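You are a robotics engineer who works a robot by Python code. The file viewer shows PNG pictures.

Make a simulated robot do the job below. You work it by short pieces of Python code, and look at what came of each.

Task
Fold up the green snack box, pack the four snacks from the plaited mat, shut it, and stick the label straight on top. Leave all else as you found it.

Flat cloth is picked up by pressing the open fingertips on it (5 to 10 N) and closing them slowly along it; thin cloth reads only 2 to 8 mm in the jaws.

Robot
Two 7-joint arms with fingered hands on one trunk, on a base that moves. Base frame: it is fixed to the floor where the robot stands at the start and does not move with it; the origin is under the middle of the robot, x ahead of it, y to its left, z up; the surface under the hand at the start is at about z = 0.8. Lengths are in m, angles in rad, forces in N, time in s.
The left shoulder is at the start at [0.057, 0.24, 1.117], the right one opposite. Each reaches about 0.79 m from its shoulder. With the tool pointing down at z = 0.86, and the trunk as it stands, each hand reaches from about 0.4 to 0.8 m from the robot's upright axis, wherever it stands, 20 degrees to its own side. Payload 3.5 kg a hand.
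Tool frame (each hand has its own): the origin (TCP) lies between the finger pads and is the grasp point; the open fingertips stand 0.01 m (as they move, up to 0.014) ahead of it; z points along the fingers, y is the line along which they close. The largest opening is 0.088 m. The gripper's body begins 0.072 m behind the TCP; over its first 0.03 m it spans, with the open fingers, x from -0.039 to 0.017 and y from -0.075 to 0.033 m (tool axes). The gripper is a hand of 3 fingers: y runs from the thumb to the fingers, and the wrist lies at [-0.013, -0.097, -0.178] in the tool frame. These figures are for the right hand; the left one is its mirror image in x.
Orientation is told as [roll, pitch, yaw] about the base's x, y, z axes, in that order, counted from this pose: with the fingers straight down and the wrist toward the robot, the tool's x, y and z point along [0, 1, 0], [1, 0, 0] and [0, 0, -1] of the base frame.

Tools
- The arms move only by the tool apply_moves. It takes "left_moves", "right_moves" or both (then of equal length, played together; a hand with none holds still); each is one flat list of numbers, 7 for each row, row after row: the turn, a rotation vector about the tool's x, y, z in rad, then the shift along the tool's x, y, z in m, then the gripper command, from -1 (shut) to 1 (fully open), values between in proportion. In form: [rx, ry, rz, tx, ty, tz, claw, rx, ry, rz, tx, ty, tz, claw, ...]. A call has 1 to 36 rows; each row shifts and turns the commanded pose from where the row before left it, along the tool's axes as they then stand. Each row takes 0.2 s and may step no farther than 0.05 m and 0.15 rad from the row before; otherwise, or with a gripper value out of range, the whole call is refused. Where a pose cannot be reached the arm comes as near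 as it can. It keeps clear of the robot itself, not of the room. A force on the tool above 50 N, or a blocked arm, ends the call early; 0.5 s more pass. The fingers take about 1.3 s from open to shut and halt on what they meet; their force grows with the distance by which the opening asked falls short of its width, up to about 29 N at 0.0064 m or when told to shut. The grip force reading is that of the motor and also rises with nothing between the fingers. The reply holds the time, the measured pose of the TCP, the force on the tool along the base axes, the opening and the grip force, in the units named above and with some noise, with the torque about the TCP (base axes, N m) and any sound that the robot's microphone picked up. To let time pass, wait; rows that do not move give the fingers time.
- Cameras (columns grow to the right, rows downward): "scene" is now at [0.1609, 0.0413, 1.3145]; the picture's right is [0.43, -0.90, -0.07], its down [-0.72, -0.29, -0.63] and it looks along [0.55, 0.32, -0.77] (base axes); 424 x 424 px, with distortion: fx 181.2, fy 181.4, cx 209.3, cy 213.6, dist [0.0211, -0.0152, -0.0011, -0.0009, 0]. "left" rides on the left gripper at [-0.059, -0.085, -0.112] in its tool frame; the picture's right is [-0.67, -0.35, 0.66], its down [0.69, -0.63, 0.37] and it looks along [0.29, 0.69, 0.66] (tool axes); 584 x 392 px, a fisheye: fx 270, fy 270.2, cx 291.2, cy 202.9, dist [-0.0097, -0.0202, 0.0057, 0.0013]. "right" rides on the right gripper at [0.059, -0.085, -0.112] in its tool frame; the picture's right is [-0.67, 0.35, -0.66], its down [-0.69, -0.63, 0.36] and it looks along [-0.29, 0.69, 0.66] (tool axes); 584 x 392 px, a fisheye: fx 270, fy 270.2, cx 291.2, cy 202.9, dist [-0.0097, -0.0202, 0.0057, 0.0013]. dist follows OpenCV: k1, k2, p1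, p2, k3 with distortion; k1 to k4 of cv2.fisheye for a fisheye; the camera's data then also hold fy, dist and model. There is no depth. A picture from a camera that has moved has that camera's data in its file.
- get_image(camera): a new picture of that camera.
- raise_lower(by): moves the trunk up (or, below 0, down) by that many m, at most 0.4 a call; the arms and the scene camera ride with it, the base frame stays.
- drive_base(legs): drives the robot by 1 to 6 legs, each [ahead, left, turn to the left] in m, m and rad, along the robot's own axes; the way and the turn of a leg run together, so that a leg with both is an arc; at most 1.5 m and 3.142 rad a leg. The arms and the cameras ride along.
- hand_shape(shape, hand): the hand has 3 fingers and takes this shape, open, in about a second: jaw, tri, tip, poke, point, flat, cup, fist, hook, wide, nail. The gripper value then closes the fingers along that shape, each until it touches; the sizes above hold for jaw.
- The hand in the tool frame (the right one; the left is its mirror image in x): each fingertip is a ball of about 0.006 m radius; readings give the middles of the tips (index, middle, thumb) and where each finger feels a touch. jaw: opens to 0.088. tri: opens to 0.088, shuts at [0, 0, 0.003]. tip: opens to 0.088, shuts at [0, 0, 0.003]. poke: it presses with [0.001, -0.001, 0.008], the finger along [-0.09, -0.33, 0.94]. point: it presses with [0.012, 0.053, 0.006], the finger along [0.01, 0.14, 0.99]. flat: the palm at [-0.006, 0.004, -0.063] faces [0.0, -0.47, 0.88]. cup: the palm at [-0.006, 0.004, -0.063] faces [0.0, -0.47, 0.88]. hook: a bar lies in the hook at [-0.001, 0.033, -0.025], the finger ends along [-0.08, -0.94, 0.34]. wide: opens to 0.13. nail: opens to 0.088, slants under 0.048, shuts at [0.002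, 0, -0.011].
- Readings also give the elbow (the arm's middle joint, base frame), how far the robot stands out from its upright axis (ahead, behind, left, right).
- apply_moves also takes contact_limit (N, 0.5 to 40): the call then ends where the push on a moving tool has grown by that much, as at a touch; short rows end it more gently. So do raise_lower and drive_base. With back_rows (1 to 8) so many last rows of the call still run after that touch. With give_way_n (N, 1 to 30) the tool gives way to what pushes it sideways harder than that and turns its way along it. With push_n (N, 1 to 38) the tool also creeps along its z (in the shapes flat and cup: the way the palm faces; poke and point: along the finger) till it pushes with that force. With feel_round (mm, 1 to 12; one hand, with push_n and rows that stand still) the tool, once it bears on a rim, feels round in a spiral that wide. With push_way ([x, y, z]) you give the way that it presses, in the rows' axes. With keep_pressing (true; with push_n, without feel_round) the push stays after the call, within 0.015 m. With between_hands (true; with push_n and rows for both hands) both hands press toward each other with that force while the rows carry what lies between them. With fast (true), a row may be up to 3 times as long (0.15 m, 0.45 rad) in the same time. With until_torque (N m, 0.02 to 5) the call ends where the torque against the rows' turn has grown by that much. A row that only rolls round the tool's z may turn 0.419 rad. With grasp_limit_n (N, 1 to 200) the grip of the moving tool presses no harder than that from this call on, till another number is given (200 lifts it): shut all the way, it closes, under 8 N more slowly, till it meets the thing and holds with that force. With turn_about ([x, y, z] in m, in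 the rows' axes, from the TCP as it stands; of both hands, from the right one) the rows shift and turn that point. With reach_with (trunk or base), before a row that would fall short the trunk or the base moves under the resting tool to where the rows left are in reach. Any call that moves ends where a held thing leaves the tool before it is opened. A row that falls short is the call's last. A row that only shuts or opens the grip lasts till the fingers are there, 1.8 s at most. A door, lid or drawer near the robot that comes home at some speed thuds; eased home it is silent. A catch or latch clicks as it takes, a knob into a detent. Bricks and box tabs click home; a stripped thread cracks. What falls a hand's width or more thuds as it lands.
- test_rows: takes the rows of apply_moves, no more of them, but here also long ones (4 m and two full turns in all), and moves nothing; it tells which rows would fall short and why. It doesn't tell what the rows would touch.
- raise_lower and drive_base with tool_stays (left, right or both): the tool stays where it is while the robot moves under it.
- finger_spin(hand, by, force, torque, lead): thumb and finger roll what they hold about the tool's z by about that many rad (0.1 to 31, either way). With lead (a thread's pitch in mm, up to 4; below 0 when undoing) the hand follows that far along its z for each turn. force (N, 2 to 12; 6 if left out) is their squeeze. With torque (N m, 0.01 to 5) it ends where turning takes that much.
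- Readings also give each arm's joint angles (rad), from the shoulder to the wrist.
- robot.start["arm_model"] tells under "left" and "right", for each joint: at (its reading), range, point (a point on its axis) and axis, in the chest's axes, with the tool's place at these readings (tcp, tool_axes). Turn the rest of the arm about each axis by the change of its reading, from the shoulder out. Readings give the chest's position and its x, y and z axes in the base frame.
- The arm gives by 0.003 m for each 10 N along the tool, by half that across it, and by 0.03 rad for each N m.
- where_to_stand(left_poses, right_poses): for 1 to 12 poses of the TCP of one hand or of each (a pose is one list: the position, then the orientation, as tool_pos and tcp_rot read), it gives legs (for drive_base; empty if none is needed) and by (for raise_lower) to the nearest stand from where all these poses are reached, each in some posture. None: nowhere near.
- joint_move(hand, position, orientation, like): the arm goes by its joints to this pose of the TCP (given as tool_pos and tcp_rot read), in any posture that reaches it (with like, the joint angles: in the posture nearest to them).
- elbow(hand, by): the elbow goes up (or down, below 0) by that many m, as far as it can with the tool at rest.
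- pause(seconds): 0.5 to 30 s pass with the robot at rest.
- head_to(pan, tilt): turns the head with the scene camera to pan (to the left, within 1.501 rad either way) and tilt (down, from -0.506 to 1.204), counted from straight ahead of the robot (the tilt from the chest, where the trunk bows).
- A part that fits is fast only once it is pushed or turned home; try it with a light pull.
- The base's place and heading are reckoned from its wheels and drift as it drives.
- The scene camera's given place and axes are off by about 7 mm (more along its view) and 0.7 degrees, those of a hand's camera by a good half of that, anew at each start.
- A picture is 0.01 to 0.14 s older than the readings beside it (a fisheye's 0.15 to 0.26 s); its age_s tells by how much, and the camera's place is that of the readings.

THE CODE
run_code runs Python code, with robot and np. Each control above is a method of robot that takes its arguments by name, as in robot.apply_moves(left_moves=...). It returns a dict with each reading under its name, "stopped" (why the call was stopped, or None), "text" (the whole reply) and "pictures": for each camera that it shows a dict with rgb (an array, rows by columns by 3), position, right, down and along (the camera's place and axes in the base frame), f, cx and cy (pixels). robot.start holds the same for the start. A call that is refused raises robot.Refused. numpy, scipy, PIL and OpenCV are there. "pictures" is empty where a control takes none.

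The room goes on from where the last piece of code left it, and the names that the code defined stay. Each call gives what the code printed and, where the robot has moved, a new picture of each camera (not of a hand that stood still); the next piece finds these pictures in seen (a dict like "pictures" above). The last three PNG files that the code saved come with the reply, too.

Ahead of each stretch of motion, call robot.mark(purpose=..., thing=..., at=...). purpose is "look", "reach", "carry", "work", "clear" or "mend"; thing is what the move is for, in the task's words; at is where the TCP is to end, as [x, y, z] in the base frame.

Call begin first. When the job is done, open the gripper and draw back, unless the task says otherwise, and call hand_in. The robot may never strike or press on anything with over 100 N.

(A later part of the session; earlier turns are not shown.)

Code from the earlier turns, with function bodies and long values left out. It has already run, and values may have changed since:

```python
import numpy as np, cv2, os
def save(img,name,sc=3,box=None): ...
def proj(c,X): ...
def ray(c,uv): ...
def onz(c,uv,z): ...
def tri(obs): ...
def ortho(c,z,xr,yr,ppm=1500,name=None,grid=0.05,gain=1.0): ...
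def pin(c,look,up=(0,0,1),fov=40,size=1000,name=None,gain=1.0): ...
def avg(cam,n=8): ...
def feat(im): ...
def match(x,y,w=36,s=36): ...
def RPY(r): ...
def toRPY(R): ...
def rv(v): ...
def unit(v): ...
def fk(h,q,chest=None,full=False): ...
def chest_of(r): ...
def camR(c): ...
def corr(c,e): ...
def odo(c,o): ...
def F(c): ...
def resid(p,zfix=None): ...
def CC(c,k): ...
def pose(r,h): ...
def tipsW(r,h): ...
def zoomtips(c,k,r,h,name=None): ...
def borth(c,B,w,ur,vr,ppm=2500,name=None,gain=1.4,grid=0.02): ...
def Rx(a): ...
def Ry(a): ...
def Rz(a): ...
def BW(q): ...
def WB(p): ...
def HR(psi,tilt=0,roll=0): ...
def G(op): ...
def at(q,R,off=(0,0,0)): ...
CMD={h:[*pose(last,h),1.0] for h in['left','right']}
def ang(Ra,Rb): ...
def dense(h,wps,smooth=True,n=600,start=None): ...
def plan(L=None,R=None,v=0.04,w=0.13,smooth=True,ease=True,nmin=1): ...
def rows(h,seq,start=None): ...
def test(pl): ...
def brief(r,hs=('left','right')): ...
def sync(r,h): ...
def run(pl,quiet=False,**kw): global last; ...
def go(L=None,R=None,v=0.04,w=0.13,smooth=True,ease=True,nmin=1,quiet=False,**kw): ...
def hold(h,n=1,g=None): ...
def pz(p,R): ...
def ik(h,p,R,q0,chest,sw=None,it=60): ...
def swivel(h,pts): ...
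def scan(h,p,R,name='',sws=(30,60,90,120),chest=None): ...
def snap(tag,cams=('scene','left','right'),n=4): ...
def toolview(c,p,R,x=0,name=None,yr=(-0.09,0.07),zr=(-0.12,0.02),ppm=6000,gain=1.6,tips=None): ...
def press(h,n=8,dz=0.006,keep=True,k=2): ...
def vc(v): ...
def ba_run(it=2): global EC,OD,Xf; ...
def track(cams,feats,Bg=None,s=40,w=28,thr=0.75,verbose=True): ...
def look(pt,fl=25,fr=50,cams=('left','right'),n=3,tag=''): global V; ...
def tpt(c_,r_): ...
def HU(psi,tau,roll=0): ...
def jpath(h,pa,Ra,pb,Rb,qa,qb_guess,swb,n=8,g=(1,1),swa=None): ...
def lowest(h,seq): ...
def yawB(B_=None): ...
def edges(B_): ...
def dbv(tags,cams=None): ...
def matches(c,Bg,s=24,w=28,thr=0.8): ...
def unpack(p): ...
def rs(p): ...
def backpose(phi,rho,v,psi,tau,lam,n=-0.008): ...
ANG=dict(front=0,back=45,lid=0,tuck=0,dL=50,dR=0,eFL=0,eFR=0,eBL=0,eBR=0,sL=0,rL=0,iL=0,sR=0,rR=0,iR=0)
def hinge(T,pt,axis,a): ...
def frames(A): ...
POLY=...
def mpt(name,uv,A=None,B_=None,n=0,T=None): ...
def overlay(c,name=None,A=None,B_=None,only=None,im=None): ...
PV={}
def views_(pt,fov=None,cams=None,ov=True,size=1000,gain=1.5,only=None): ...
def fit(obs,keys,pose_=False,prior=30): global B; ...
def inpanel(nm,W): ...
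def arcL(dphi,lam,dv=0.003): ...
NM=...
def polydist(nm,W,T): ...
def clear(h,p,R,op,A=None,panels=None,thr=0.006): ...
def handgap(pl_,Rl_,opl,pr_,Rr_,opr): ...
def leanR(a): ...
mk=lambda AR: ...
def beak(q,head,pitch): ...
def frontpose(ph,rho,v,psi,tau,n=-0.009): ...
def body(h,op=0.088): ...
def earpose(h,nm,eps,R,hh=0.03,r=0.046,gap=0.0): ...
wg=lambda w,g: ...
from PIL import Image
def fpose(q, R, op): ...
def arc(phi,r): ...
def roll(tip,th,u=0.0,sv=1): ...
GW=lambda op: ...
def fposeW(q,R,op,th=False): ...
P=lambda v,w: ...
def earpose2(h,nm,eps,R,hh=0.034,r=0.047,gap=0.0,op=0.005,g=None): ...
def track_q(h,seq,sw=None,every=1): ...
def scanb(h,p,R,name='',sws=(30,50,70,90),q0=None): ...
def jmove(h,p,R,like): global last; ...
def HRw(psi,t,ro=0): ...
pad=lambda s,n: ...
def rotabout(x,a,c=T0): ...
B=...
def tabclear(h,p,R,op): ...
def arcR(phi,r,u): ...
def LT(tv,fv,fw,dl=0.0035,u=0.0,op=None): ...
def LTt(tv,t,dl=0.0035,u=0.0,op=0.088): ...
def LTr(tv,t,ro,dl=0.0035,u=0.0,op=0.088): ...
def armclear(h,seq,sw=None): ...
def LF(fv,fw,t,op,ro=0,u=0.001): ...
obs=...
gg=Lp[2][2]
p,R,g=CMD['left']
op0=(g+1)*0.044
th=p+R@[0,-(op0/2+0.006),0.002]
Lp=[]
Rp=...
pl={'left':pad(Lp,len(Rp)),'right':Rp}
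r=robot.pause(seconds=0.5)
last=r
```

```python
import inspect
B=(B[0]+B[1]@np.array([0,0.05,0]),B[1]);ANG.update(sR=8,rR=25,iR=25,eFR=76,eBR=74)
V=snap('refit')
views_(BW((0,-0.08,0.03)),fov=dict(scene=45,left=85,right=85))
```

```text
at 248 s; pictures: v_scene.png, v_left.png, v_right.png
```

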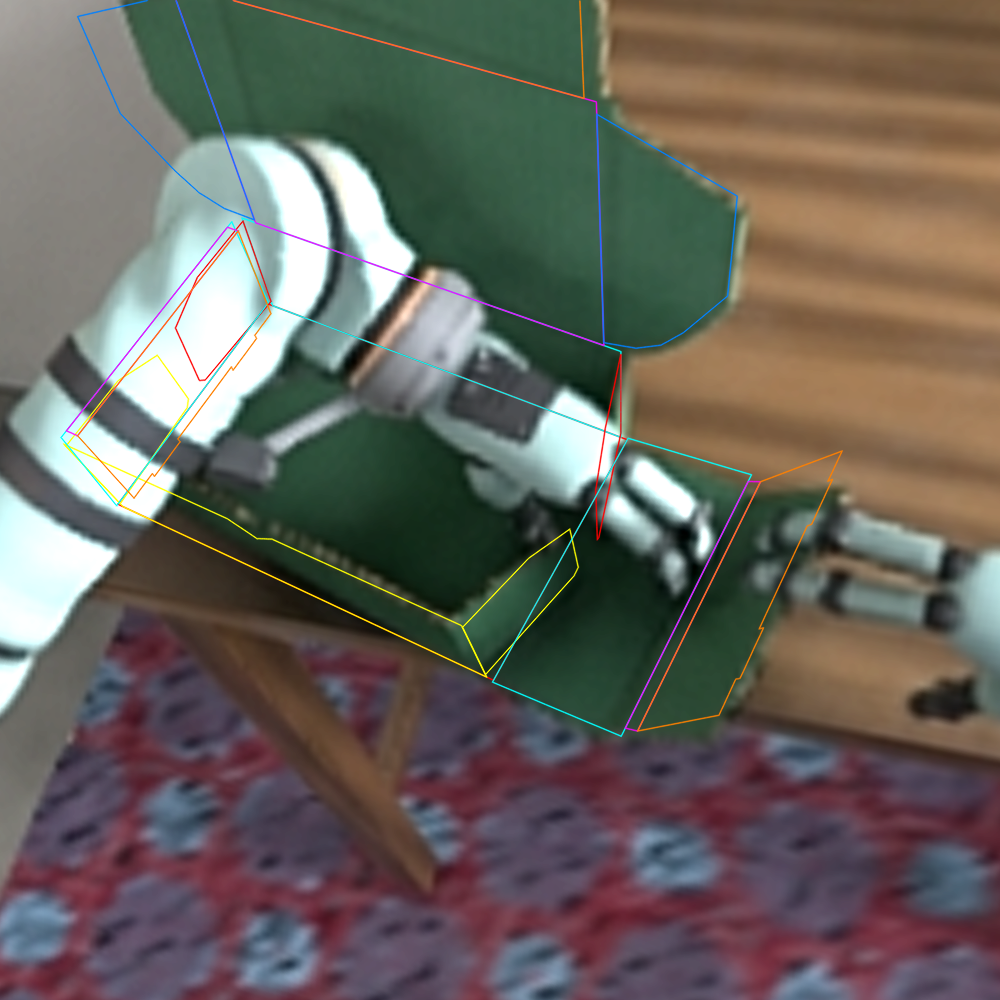

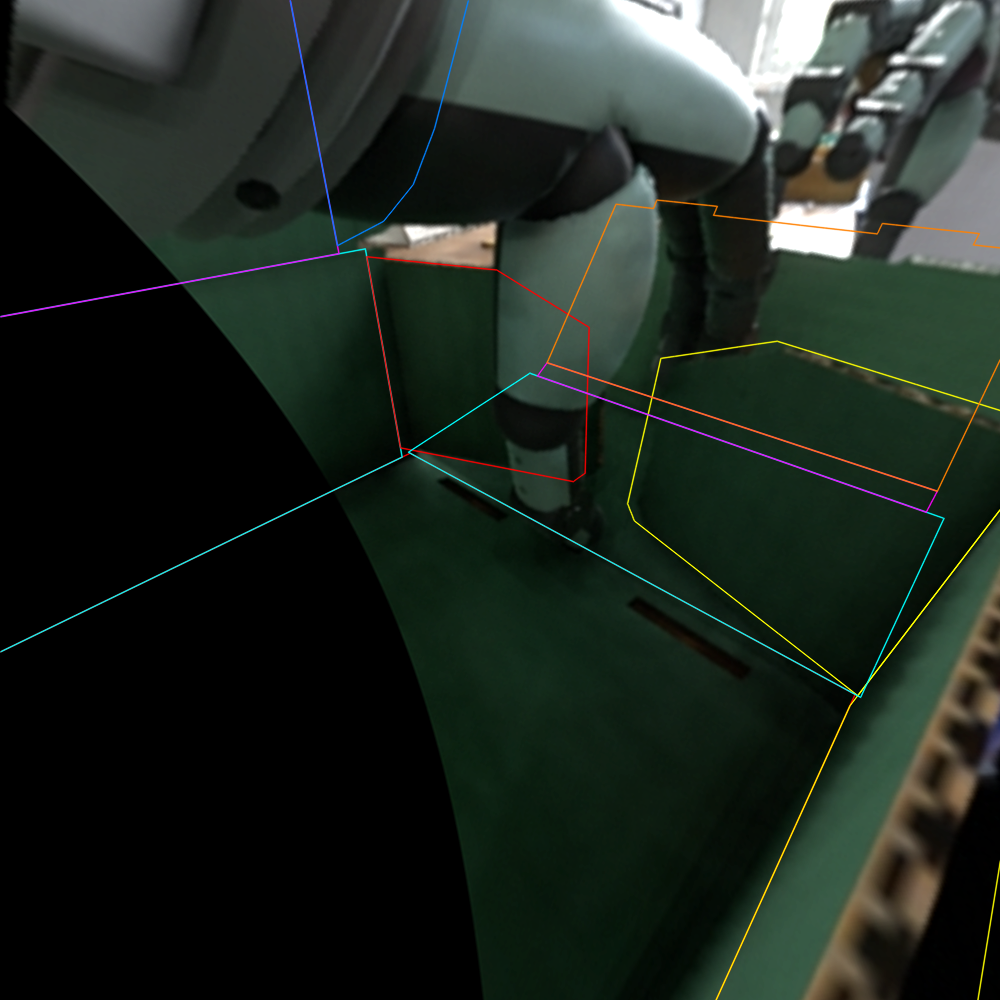

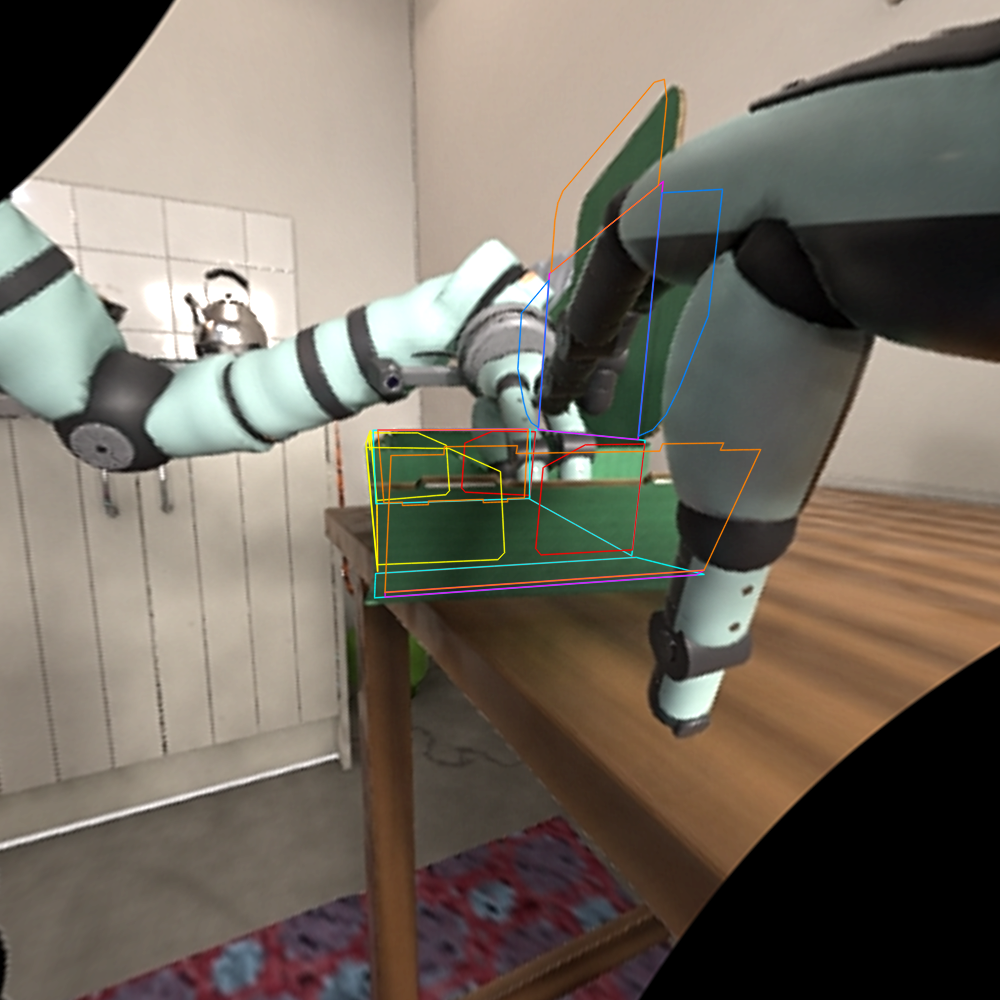

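```python
obs=[('left','base',(0.051,-0.103),(441,481)),('left','base',(0.022,-0.103),(505,517)),('left','base',(-0.022,-0.103),(633,601)),('left','base',(-0.051,-0.103),(746,673)),
('scene','back',(0.135,-0.098),(617,343)),('scene','front',(-0.135,-0.1065),(463,628)),('scene','sR',(-0.071,-0.175),(625,738)),('scene','iR',(-0.064,-0.2455),(715,740))]
fit(obs,['sR','rR','iR','front','back'],pose_=True)
edges(B)
views_(BW((0,-0.1,0.03)),fov=dict(scene=32,left=70,right=50),ov=False,gain=2.2)
brief(last)
```

```text
{'sR': np.float64(3.2), 'rR': np.float64(-0.3), 'iR': np.float64(54.0), 'front': np.float64(87.0), 'back': np.float64(81.4)} [0.511  0.5103 0.802 ] -23.29 res mm [0.9 0.1 1.6 2.4 0.6 2.1 4.7 2.1]
left edge v at u=-.07,.07,.175,.22: [np.float64(0.132), np.float64(0.173), np.float64(0.204), np.float64(0.217)]  front edge u at v=.11,.06,0,-.11: [np.float64(-0.122), np.float64(-0.108), np.float64(-0.091), np.float64(-0.059)]
t 247.6 stopped: None {}
  left tcpB [ 0.0004 -0.1348  0.0204] err [ 0.7 -0.2  0.7] 0.009 F [-0.6 -4.7 14.3] open 0.0554 0.1 elbow [0.3034, 0.6919, 0.8837]
    tipsB [[-0.0033, -0.1667, 0.0287], [0.0108, -0.1659, 0.0289], [-0.0013, -0.1059, 0.0079]] q [0.679, 0.422, -0.461, 1.695, 2.126, -1.808, -0.538]
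  right tcpB [-0.0024 -0.2443  0.0538] err [-0.3 -1.2  0.8] 0.003 F [-0.3 -0.1  0.6] open 0.0886 0.1 elbow [0.1655, -0.1062, 0.9239]
    tipsB [[-0.0084, -0.2061, 0.0849], [0.006, -0.2057, 0.0844], [-0.0006, -0.2809, 0.019]] q [0.175, 0.939, -0.532, 2.281, 1.688, -0.449, -0.716]
   > left_mean force: [-2.01, -4.1, 13.53]
   > left_touch: [-, -, [-0.0031, -0.0342, 0.0088]]
   > right_mean force: [0.14, 0.3, 0.05]
at 248 s; pictures: v_scene.png, v_left.png, v_right.png
```

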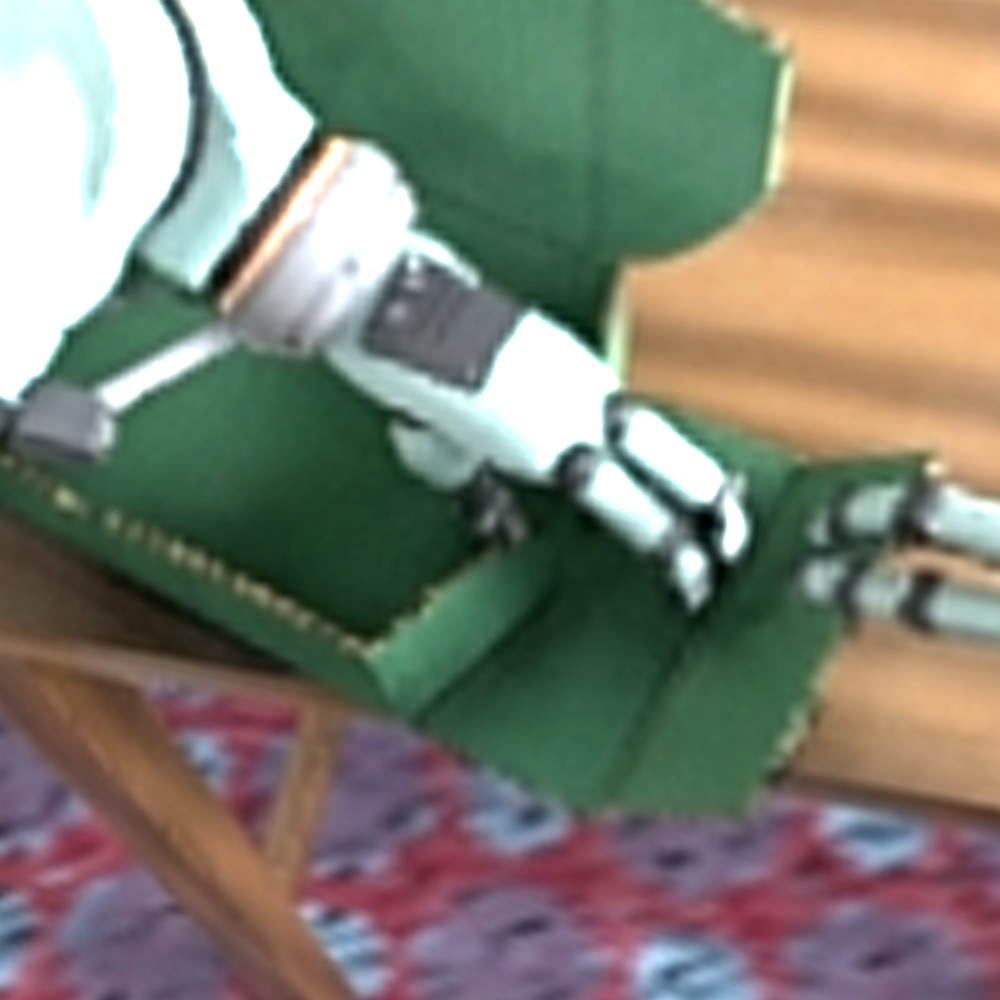

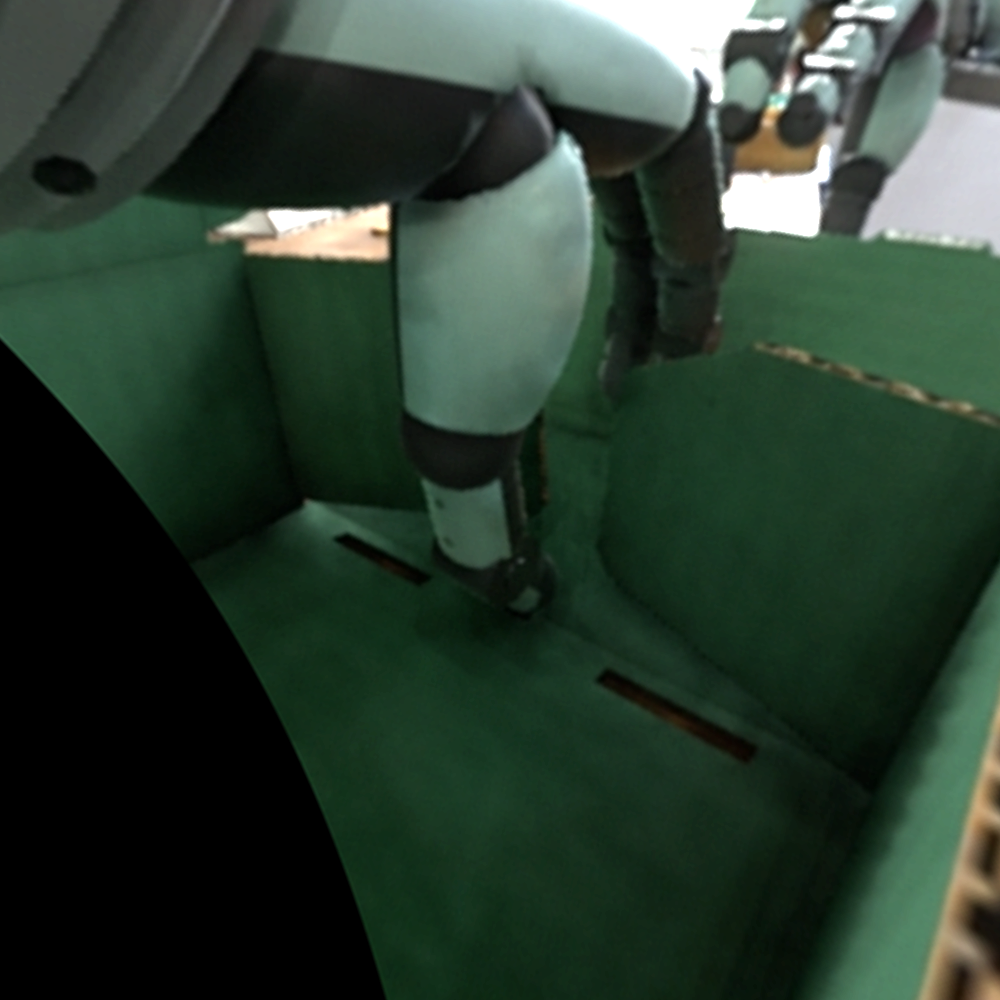

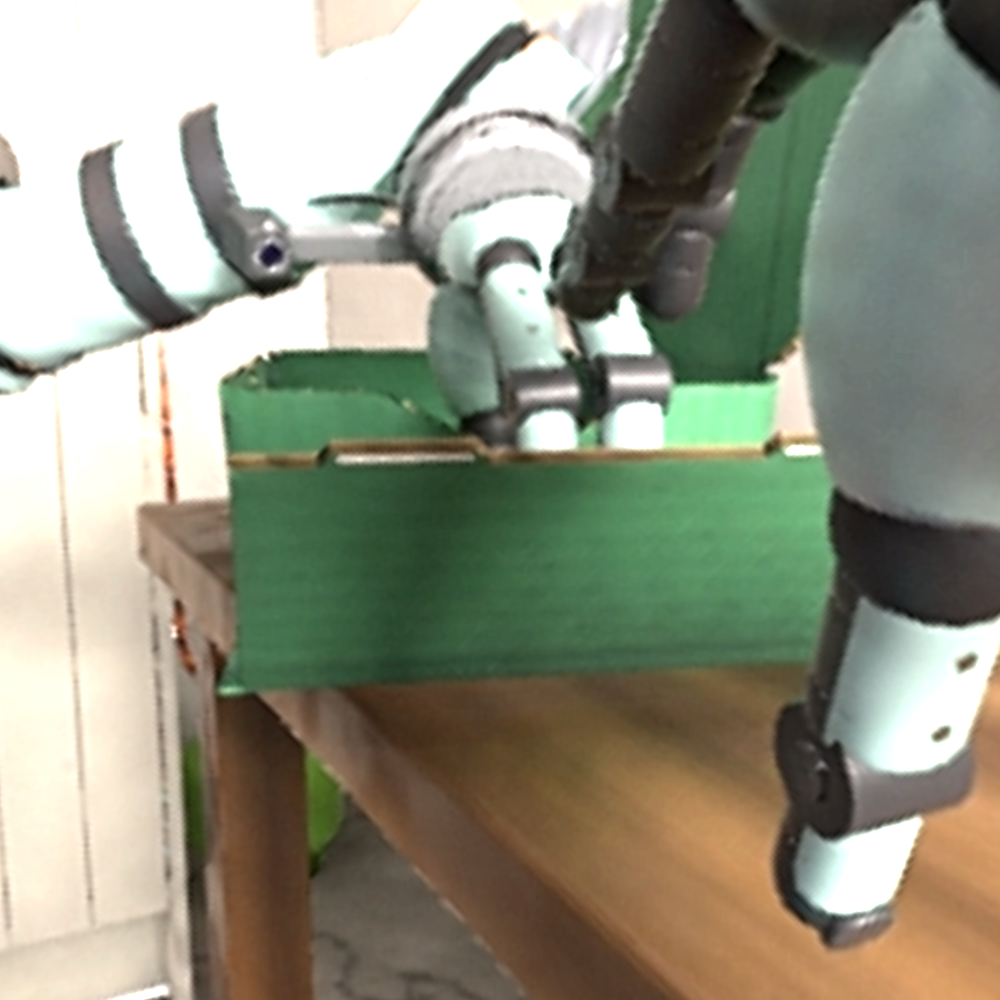

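```python
print(POLY['eFR'],POLY['eBR'],POLY['iR'],NM)
for k,pt,fov in(('left',BW((0,-0.125,0.028)),28),):
    PV[k]=pin(V[k],pt,fov=fov,size=1000,gain=4,up=(0,0,1));Image.fromarray(PV[k]['rgb']).save('a.png');overlay(PV[k],'b.png',only=['eFR','eBR','base'])
```

```text
[(-0.0735, -0.1065), (-0.0735, -0.168), (-0.077, -0.1715), (-0.118, -0.1715), (-0.1305, -0.147), (-0.133, -0.1065)] [(0.0735, -0.1065), (0.0735, -0.168), (0.077, -0.1715), (0.118, -0.1715), (0.1305, -0.147), (0.133, -0.1065)] [(-0.067, -0.182), (-0.064, -0.2455), (-0.048, -0.2455), (-0.048, -0.2485), (-0.025, -0.2485), (-0.025, -0.2455), (0.025, -0.2455), (0.025, -0.2485), (0.048, -0.2485), (0.048, -0.2455), (0.064, -0.2455), (0.067, -0.182)] ['idx', 'mid', 'thumb', 'iPIP', 'mPIP', 'iMCP', 'mMCP', 'tMP', 'thenar', 'palm', 'heel', 'flange', 'wrist', 'cam', 'brk', 'tIP', 'mDIP', 'iDIP', 'iProx', 'mProx']
at 248 s; pictures: a.png, b.png
```

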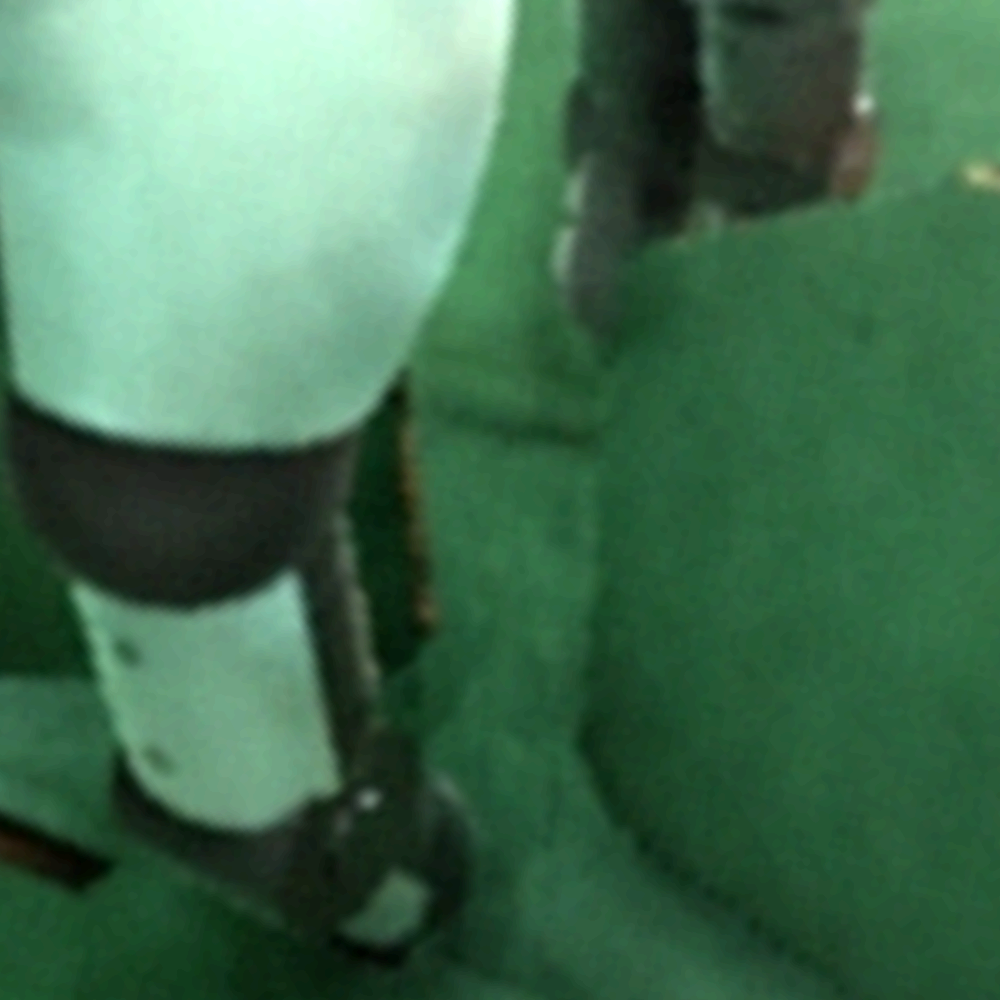

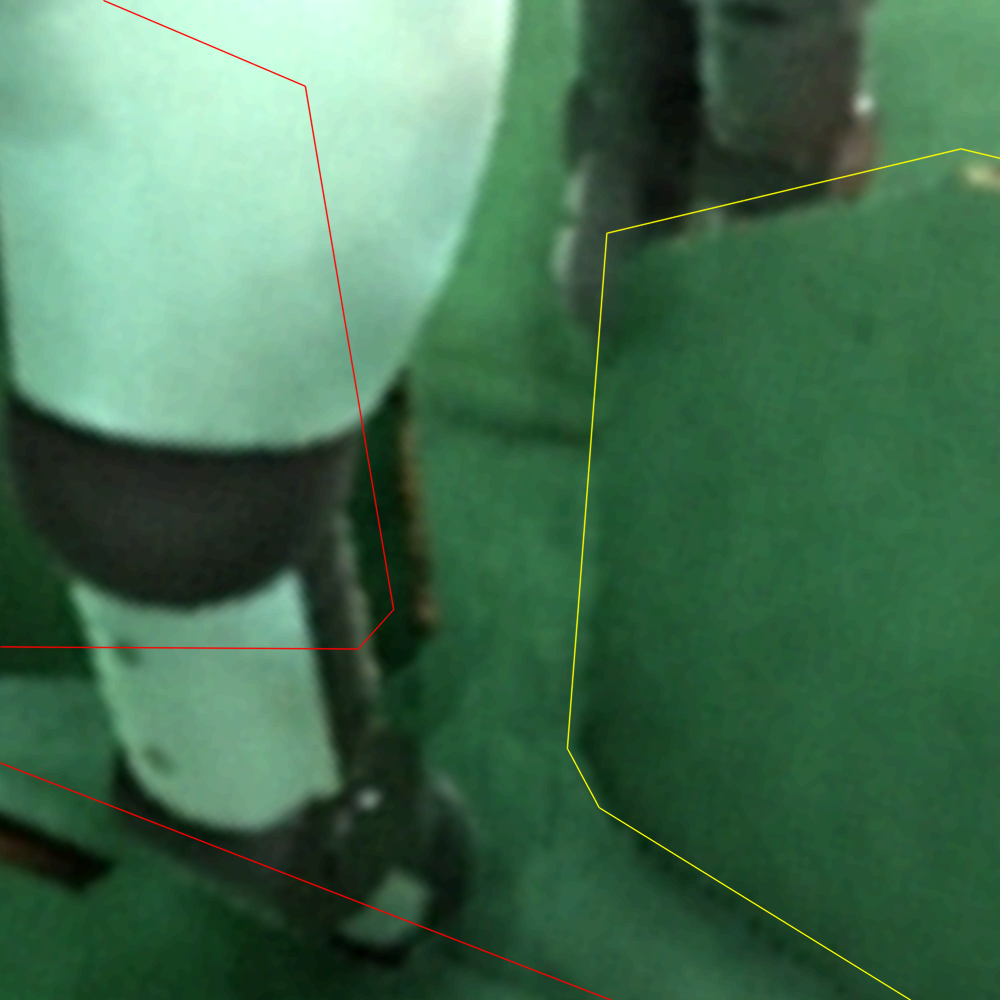

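```python
ANG.update(back=85,sR=3,rR=25,iR=27)
obs=[('right','iR',(-0.064,-0.2455),(229,462)),('right','iR',(-0.048,-0.2485),(332,445)),('right','iR',(-0.025,-0.2485),(475,445)),('right','iR',(0.025,-0.2485),(780,442)),('right','sR',(-0.071,-0.175),(218,692)),
('scene','iR',(-0.064,-0.2455),(748,812)),('scene','iR',(0.064,-0.2455),(932,455)),('scene','sR',(-0.071,-0.175),(595,805)),('scene','sR',(0.071,-0.175),(805,460))]
fit(obs,['sR','rR','iR'])
print(np.round(WB(mpt('iR',[(0,-0.182),(0,-0.21),(0,-0.2455)])),4))
def flap(th,phi,s=0.028):
    A=dict(ANG,sR=th,rR=phi/2,iR=phi/2,eFR=102,eBR=102)
    return A,WB(mpt('iR',(0,-0.182-s),A=A,n=-0.001))
RL=HR(-90,24);opL=0.055
pL=at((0.0,-0.100,0.0335),RL,(0.002,opL/2+0.006,0.0025))
print('thumb',WB(pL+RL@[0,-opL/2-0.006,0.002]),clear('left',pL,RL,opL,A=flap(60,45)[0]))
for th,phi,t in[(3,52,36),(20,50,25),(40,48,12),(55,45,8),(65,42,5),(72,38,3),(78,35,2),(78,25,5)]:
    A,q=flap(th,phi);R=HR(90,t);p=at(q,R,(-0.002,0,0.003))
    print(th,phi,np.round(q,3),'mis',90-t-th-phi,handgap(pL,RL,opL,p,R,0.002),clear('left',pL,RL,opL,A=A,panels=['sR','rR','iR']),clear('right',p,R,0.002,A=A,thr=0.002))
```

```text
{'sR': np.float64(5.4), 'rR': np.float64(-34.4), 'iR': np.float64(86.8)} [0.511  0.5103 0.802 ] -23.29 res mm [2.1 2.3 2.7 0.9 0.9 1.5 6.3 7.5 3.3]
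[[ 0.     -0.1808  0.0028]
 [-0.     -0.1957  0.0265]
 [ 0.     -0.2146  0.0565]]
thumb [-0.002  -0.0386  0.0067] ['thumb/base 2', 'mid/eBR -0', 'mDIP/eBR -0', 'idx/eFR -1', 'iPIP/eFR 3', 'iDIP/eFR -5']
3 52 [ 0.    -0.198  0.029] mis -1 mDIP-mDIP 75 [] ['idx/iR -4', 'mid/iR -3', 'thumb/iR -0']
20 50 [ 0.    -0.187  0.053] mis -5 mDIP-mDIP 63 [] ['idx/iR -4', 'mid/iR -3', 'thumb/iR -0']
40 48 [ 0.    -0.165  0.076] mis -10 mPIP-mDIP 43 [] ['idx/iR -4', 'mid/iR -3', 'thumb/iR -0', 'iDIP/iR 2']
55 45 [ 0.    -0.145  0.088] mis -18 mPIP-mDIP 28 [] ['idx/iR -4', 'mid/iR -3', 'thumb/iR -0', 'iPIP/iR 0', 'mPIP/iR 1', 'mDIP/iR 1', 'iDIP/iR 0']
65 42 [-0.    -0.131  0.093] mis -22 mPIP-mid 20 [] ['idx/iR -4', 'mid/iR -3', 'thumb/iR -1', 'iPIP/iR -2', 'mPIP/iR -1', 'mDIP/iR -1', 'iDIP/iR -1']
72 38 [ 0.    -0.121  0.095] mis -23 mPIP-mid 14 [] ['idx/iR -4', 'mid/iR -3', 'thumb/iR -1', 'iPIP/iR -3', 'mPIP/iR -2', 'mDIP/iR -1', 'iDIP/iR -1']
78 35 [-0.    -0.113  0.097] mis -25 mPIP-mid 10 [] ['idx/iR -4', 'mid/iR -3', 'thumb/iR -1', 'iPIP/iR -4', 'mPIP/iR -3', 'mDIP/iR -1', 'iDIP/iR -2']
78 25 [ 0.    -0.118  0.098] mis -18 mPIP-mid 14 [] ['idx/iR -4', 'mid/iR -3', 'thumb/iR -0', 'iPIP/iR 0', 'mPIP/iR 1', 'mDIP/iR 1', 'iDIP/iR 0']
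at 248 s; pictures: none, as the robot has not moved
```

```python
ANG.update(sR=5,rR=25,iR=26)
gL=CMD['left'][2];opL=(gL+1)/2*0.088;print(opL)
def Lf(v,w,t=22,u=0.0008): 
    R=HR(-90,t);return (at((u,v,w),R,(0.002,opL/2+0.006,0.0025)),R,gL)
p0,R0_,_=CMD['left']
robot.mark(purpose='reach',thing='green snack box, right side flap',at=[float(x) for x in BW((0,-0.198,0.029))])
Rp=HR(90,36)
def Rq(q,t,op): 
    R=HR(90,t);return (at(q,R,(-0.002,0,0.003)),R,GW(op))
Lp=plan(L=[(p0+[0,0,0.009],R0_,gL),Lf(-0.140,0.038)],v=0.012)['left']
Rr=plan(R=[Rq((0,-0.218,0.050),38,0.04),Rq((0,-0.197,0.028),36,0.02)],v=0.012)['right']
n=max(len(Lp),len(Rr)+1);Lp=pad(Lp,n);Rr=pad(hold('right',1)+Rr,n)
for a,b in zip(Lp,Rr): print(handgap(a[0],a[1],opL,b[0],b[1],(b[2]+1)/2*0.13),clear('right',b[0],b[1],(b[2]+1)/2*0.13,thr=0.003),tabclear('right',b[0],b[1],(b[2]+1)/2*0.13))
r=run({'left':Lp,'right':Rr})
r=run({'right':hold('right',1,-1)},grasp_limit_n=6)
V=snap('pinchR');views_(BW((0,-0.14,0.03)),fov=dict(scene=32,left=60,right=70),gain=2)
```

```text
0.05140023148117139
mPIP-mid 26 [] thumb 15
mPIP-mid 29 [] thumb 18
mDIP-mid 36 [] thumb 25
mDIP-mid 37 [] thumb 32
mDIP-mid 33 [] thumb 29
mDIP-mDIP 27 [] thumb 22
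mDIP-mDIP 24 [] thumb 18
mDIP-mDIP 23 [] thumb 16
t 250.5 stopped: None {}
  left tcpB [-0.0007 -0.1068  0.025 ] err [ 1.6  2.5 -3.4] 0.006 F [-0.5  0.7  0.1] open 0.0518 0.1 elbow [0.3084, 0.7097, 0.8958]
    tipsB [[-0.0053, -0.1382, 0.0341], [0.0088, -0.1379, 0.0344], [-0.0007, -0.0768, 0.011]] q [0.689, 0.473, -0.433, 1.653, 2.236, -1.857, -0.59]
  right tcpB [-0.0027 -0.1993  0.0302] err [-0.8 -0.2 -0.2] 0.004 F [ 0.5 -0.1  0.4] open 0.0183 0.0 elbow [0.192, -0.0707, 0.8929]
    tipsB [[-0.0081, -0.1825, 0.0367], [0.0068, -0.184, 0.0363], [-0.0026, -0.2121, 0.0164]] q [0.29, 0.787, -0.634, 2.232, 1.216, -0.579, -0.246]
   > right_touch: [[0.0046, 0.0122, 0.0064], -, -]
   > left joints allow a turn about the tool's z of: [3.491, -2.443]
   > right joints allow a turn about the tool's z of: [1.047, -5.76]
t 252.0 stopped: None {}
  right tcpB [-0.0029 -0.1991  0.0302] err [-0.9 -0.  -0.2] 0.004 F [0.4 0.1 0.4] open 0.0052 5.7 elbow [0.192, -0.0707, 0.8929]
    tipsB [[-0.0082, -0.1907, 0.0341], [0.0055, -0.1904, 0.0326], [-0.0038, -0.2016, 0.0258]] q [0.29, 0.787, -0.634, 2.232, 1.216, -0.578, -0.25]
   > left_mean force: [0.26, 0.01, 0.04]
   > right_mean force: [0.26, 0.09, 0.3]
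   > right_touch: [[0.0056, 0.0044, 0.0038], [-0.0079, 0.0045, 0.0073], [0.0007, -0.002, -0.0021]]
   > right joints allow a turn about the tool's z of: [1.047, -5.76]
at 252 s; pictures: scene, right, left, v_scene.png, v_left.png, v_right.png
```

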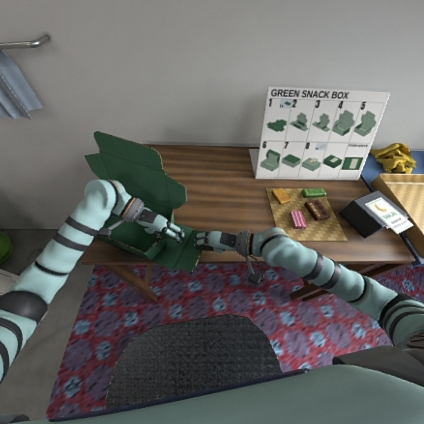

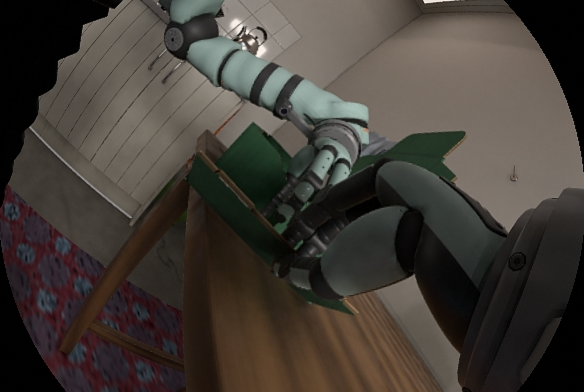

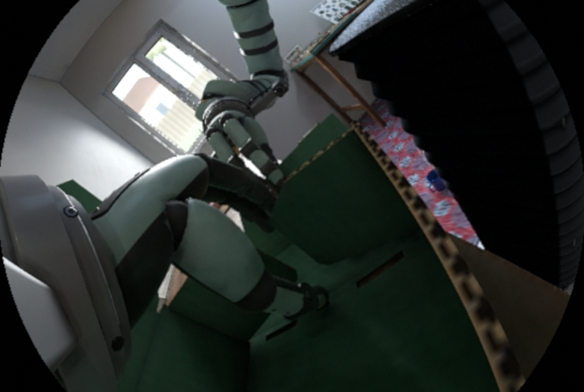

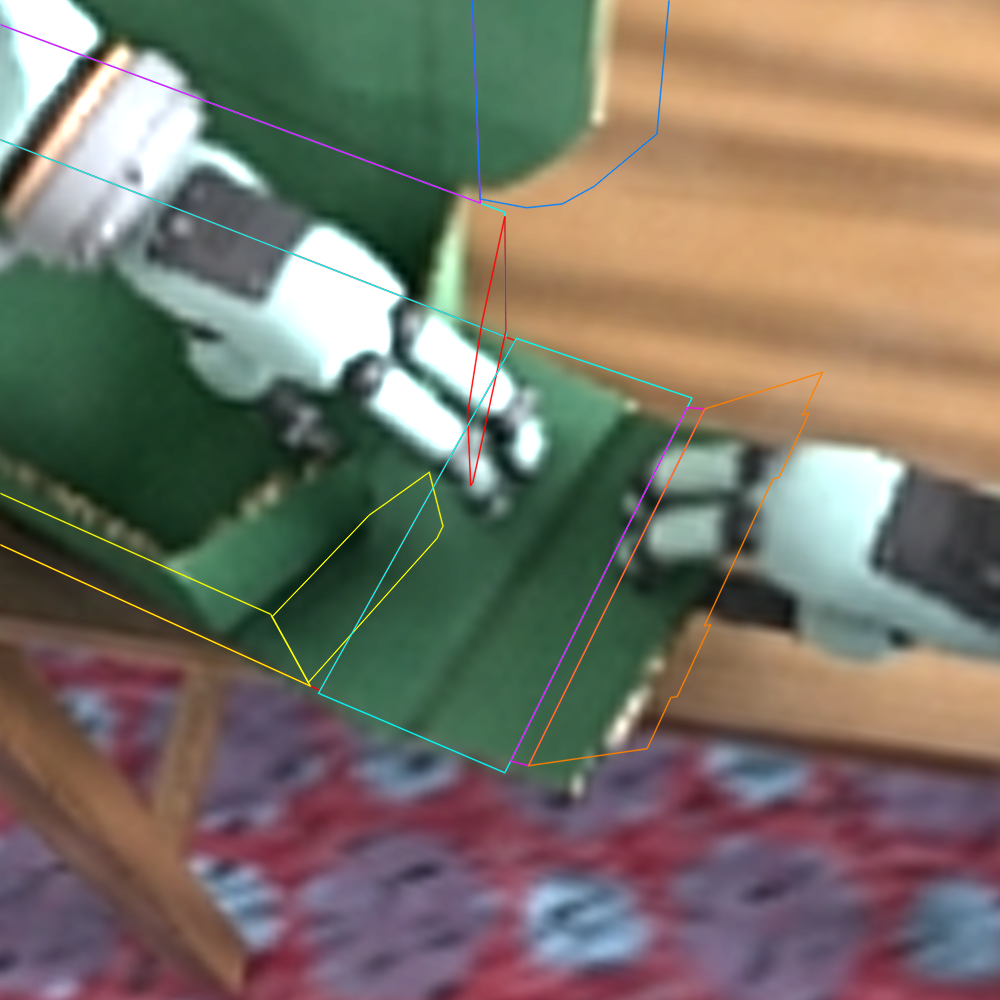

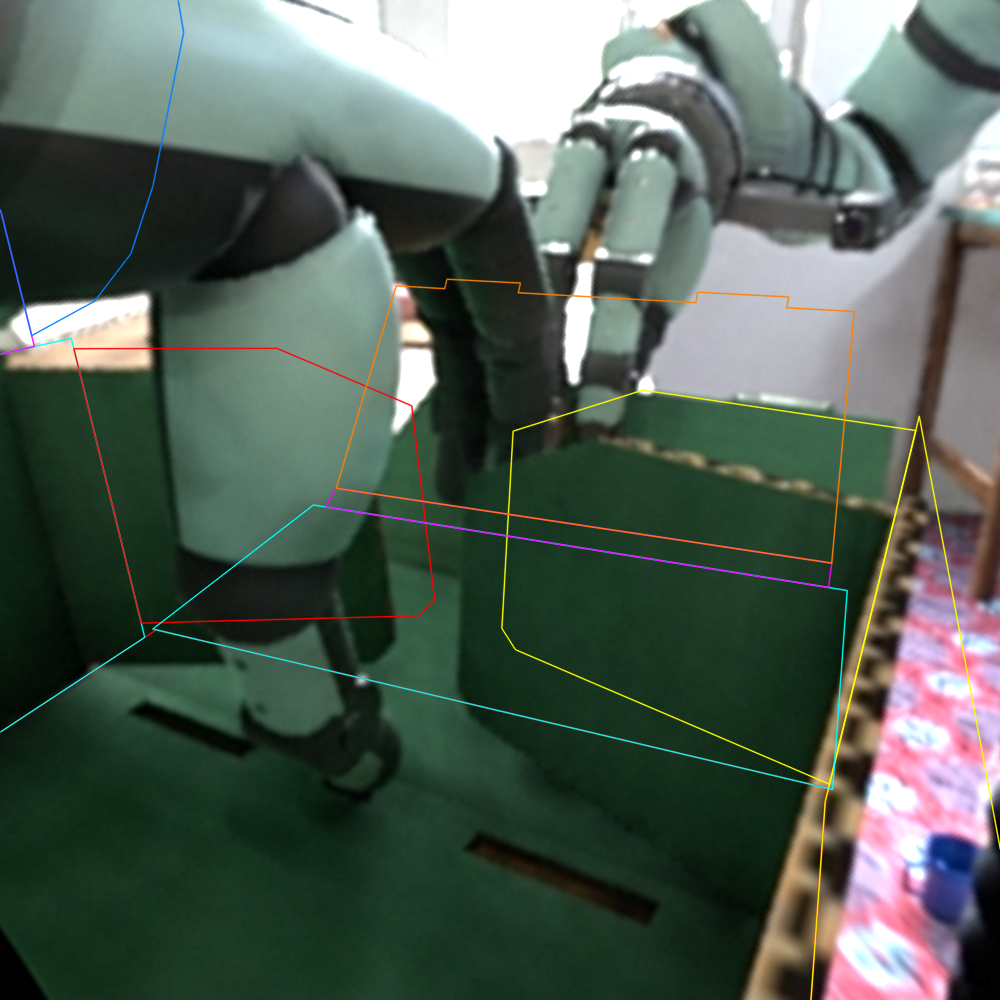

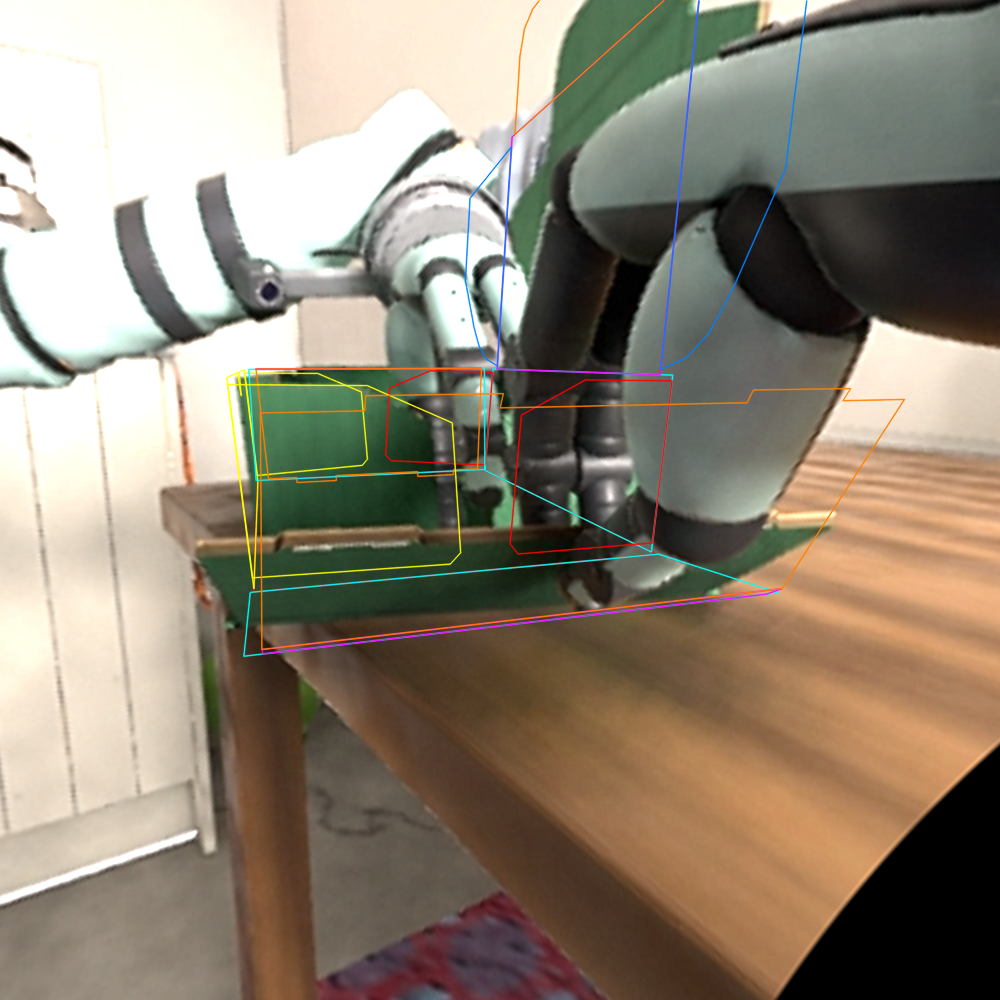

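```python
sync(last,'left')
obs=[('left','base',(0.051,-0.103),(133,708)),('left','base',(0.022,-0.103),(252,748)),('left','base',(-0.022,-0.103),(470,842)),('left','base',(-0.051,-0.103),(654,912)),
('right','iR',(-0.064,-0.2455),(195,546)),('right','iR',(-0.048,-0.2485),(282,537)),('right','iR',(-0.025,-0.2485),(420,532)),('right','iR',(0.064,-0.2455),(832,525)),('right','sR',(-0.071,-0.175),(228,627)),
('scene','sR',(-0.071,-0.175),(420,735)),('scene','sR',(0.071,-0.175),(632,408)),('scene','iR',(-0.064,-0.2455),(577,795)),('scene','front',(-0.135,-0.1065),(168,568))]
ANG.update(rR=18,iR=18)
fit(obs,['sR','iR'],pose_=True);edges(B);brief(last)
print(inpanel('iR',pose(last,'right')[0]))
views_(BW((0,-0.14,0.03)),fov=dict(scene=32,left=60,right=70),gain=2)
```

```text
{'sR': np.float64(-0.1), 'iR': np.float64(16.0)} [0.5322 0.5269 0.802 ] -29.68 res mm [0.6 1.8 0.5 1.  0.7 0.8 0.4 3.  1.8 7.8 1.9 0.5 1.8]
left edge v at u=-.07,.07,.175,.22: [np.float64(0.109), np.float64(0.167), np.float64(0.211), np.float64(0.23)]  front edge u at v=.11,.06,0,-.11: [np.float64(-0.16), np.float64(-0.14), np.float64(-0.115), np.float64(-0.07)]
t 252.0 stopped: None {}
  left tcpB [ 0.0009 -0.131   0.0249] err [0. 0. 0.] 0.0 F [-0.  -0.1 -0.3] open 0.0518 0.0 elbow [0.3084, 0.7097, 0.8958]
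    tipsB [[-0.0001, -0.1628, 0.034], [0.0139, -0.1608, 0.0343], [-0.0023, -0.1012, 0.0109]] q [0.689, 0.473, -0.433, 1.653, 2.236, -1.857, -0.59]
  right tcpB [ 0.009  -0.2232  0.0302] err [-0.9 -0.  -0.2] 0.004 F [0.4 0.1 0.4] open 0.0052 5.7 elbow [0.192, -0.0707, 0.8929]
    tipsB [[0.0028, -0.2154, 0.0341], [0.0164, -0.2135, 0.0326], [0.0083, -0.2257, 0.0258]] q [0.29, 0.787, -0.634, 2.232, 1.216, -0.578, -0.25]
   > left_mean force: [0.26, 0.01, 0.04]
   > right_mean force: [0.26, 0.09, 0.3]
   > right_touch: [[0.0056, 0.0044, 0.0038], [-0.0079, 0.0045, 0.0073], [0.0007, -0.002, -0.0021]]
   > right joints allow a turn about the tool's z of: [1.047, -5.76]
[ 0.009  -0.2321  0.0002]
at 252 s; pictures: v_scene.png, v_left.png, v_right.png
```

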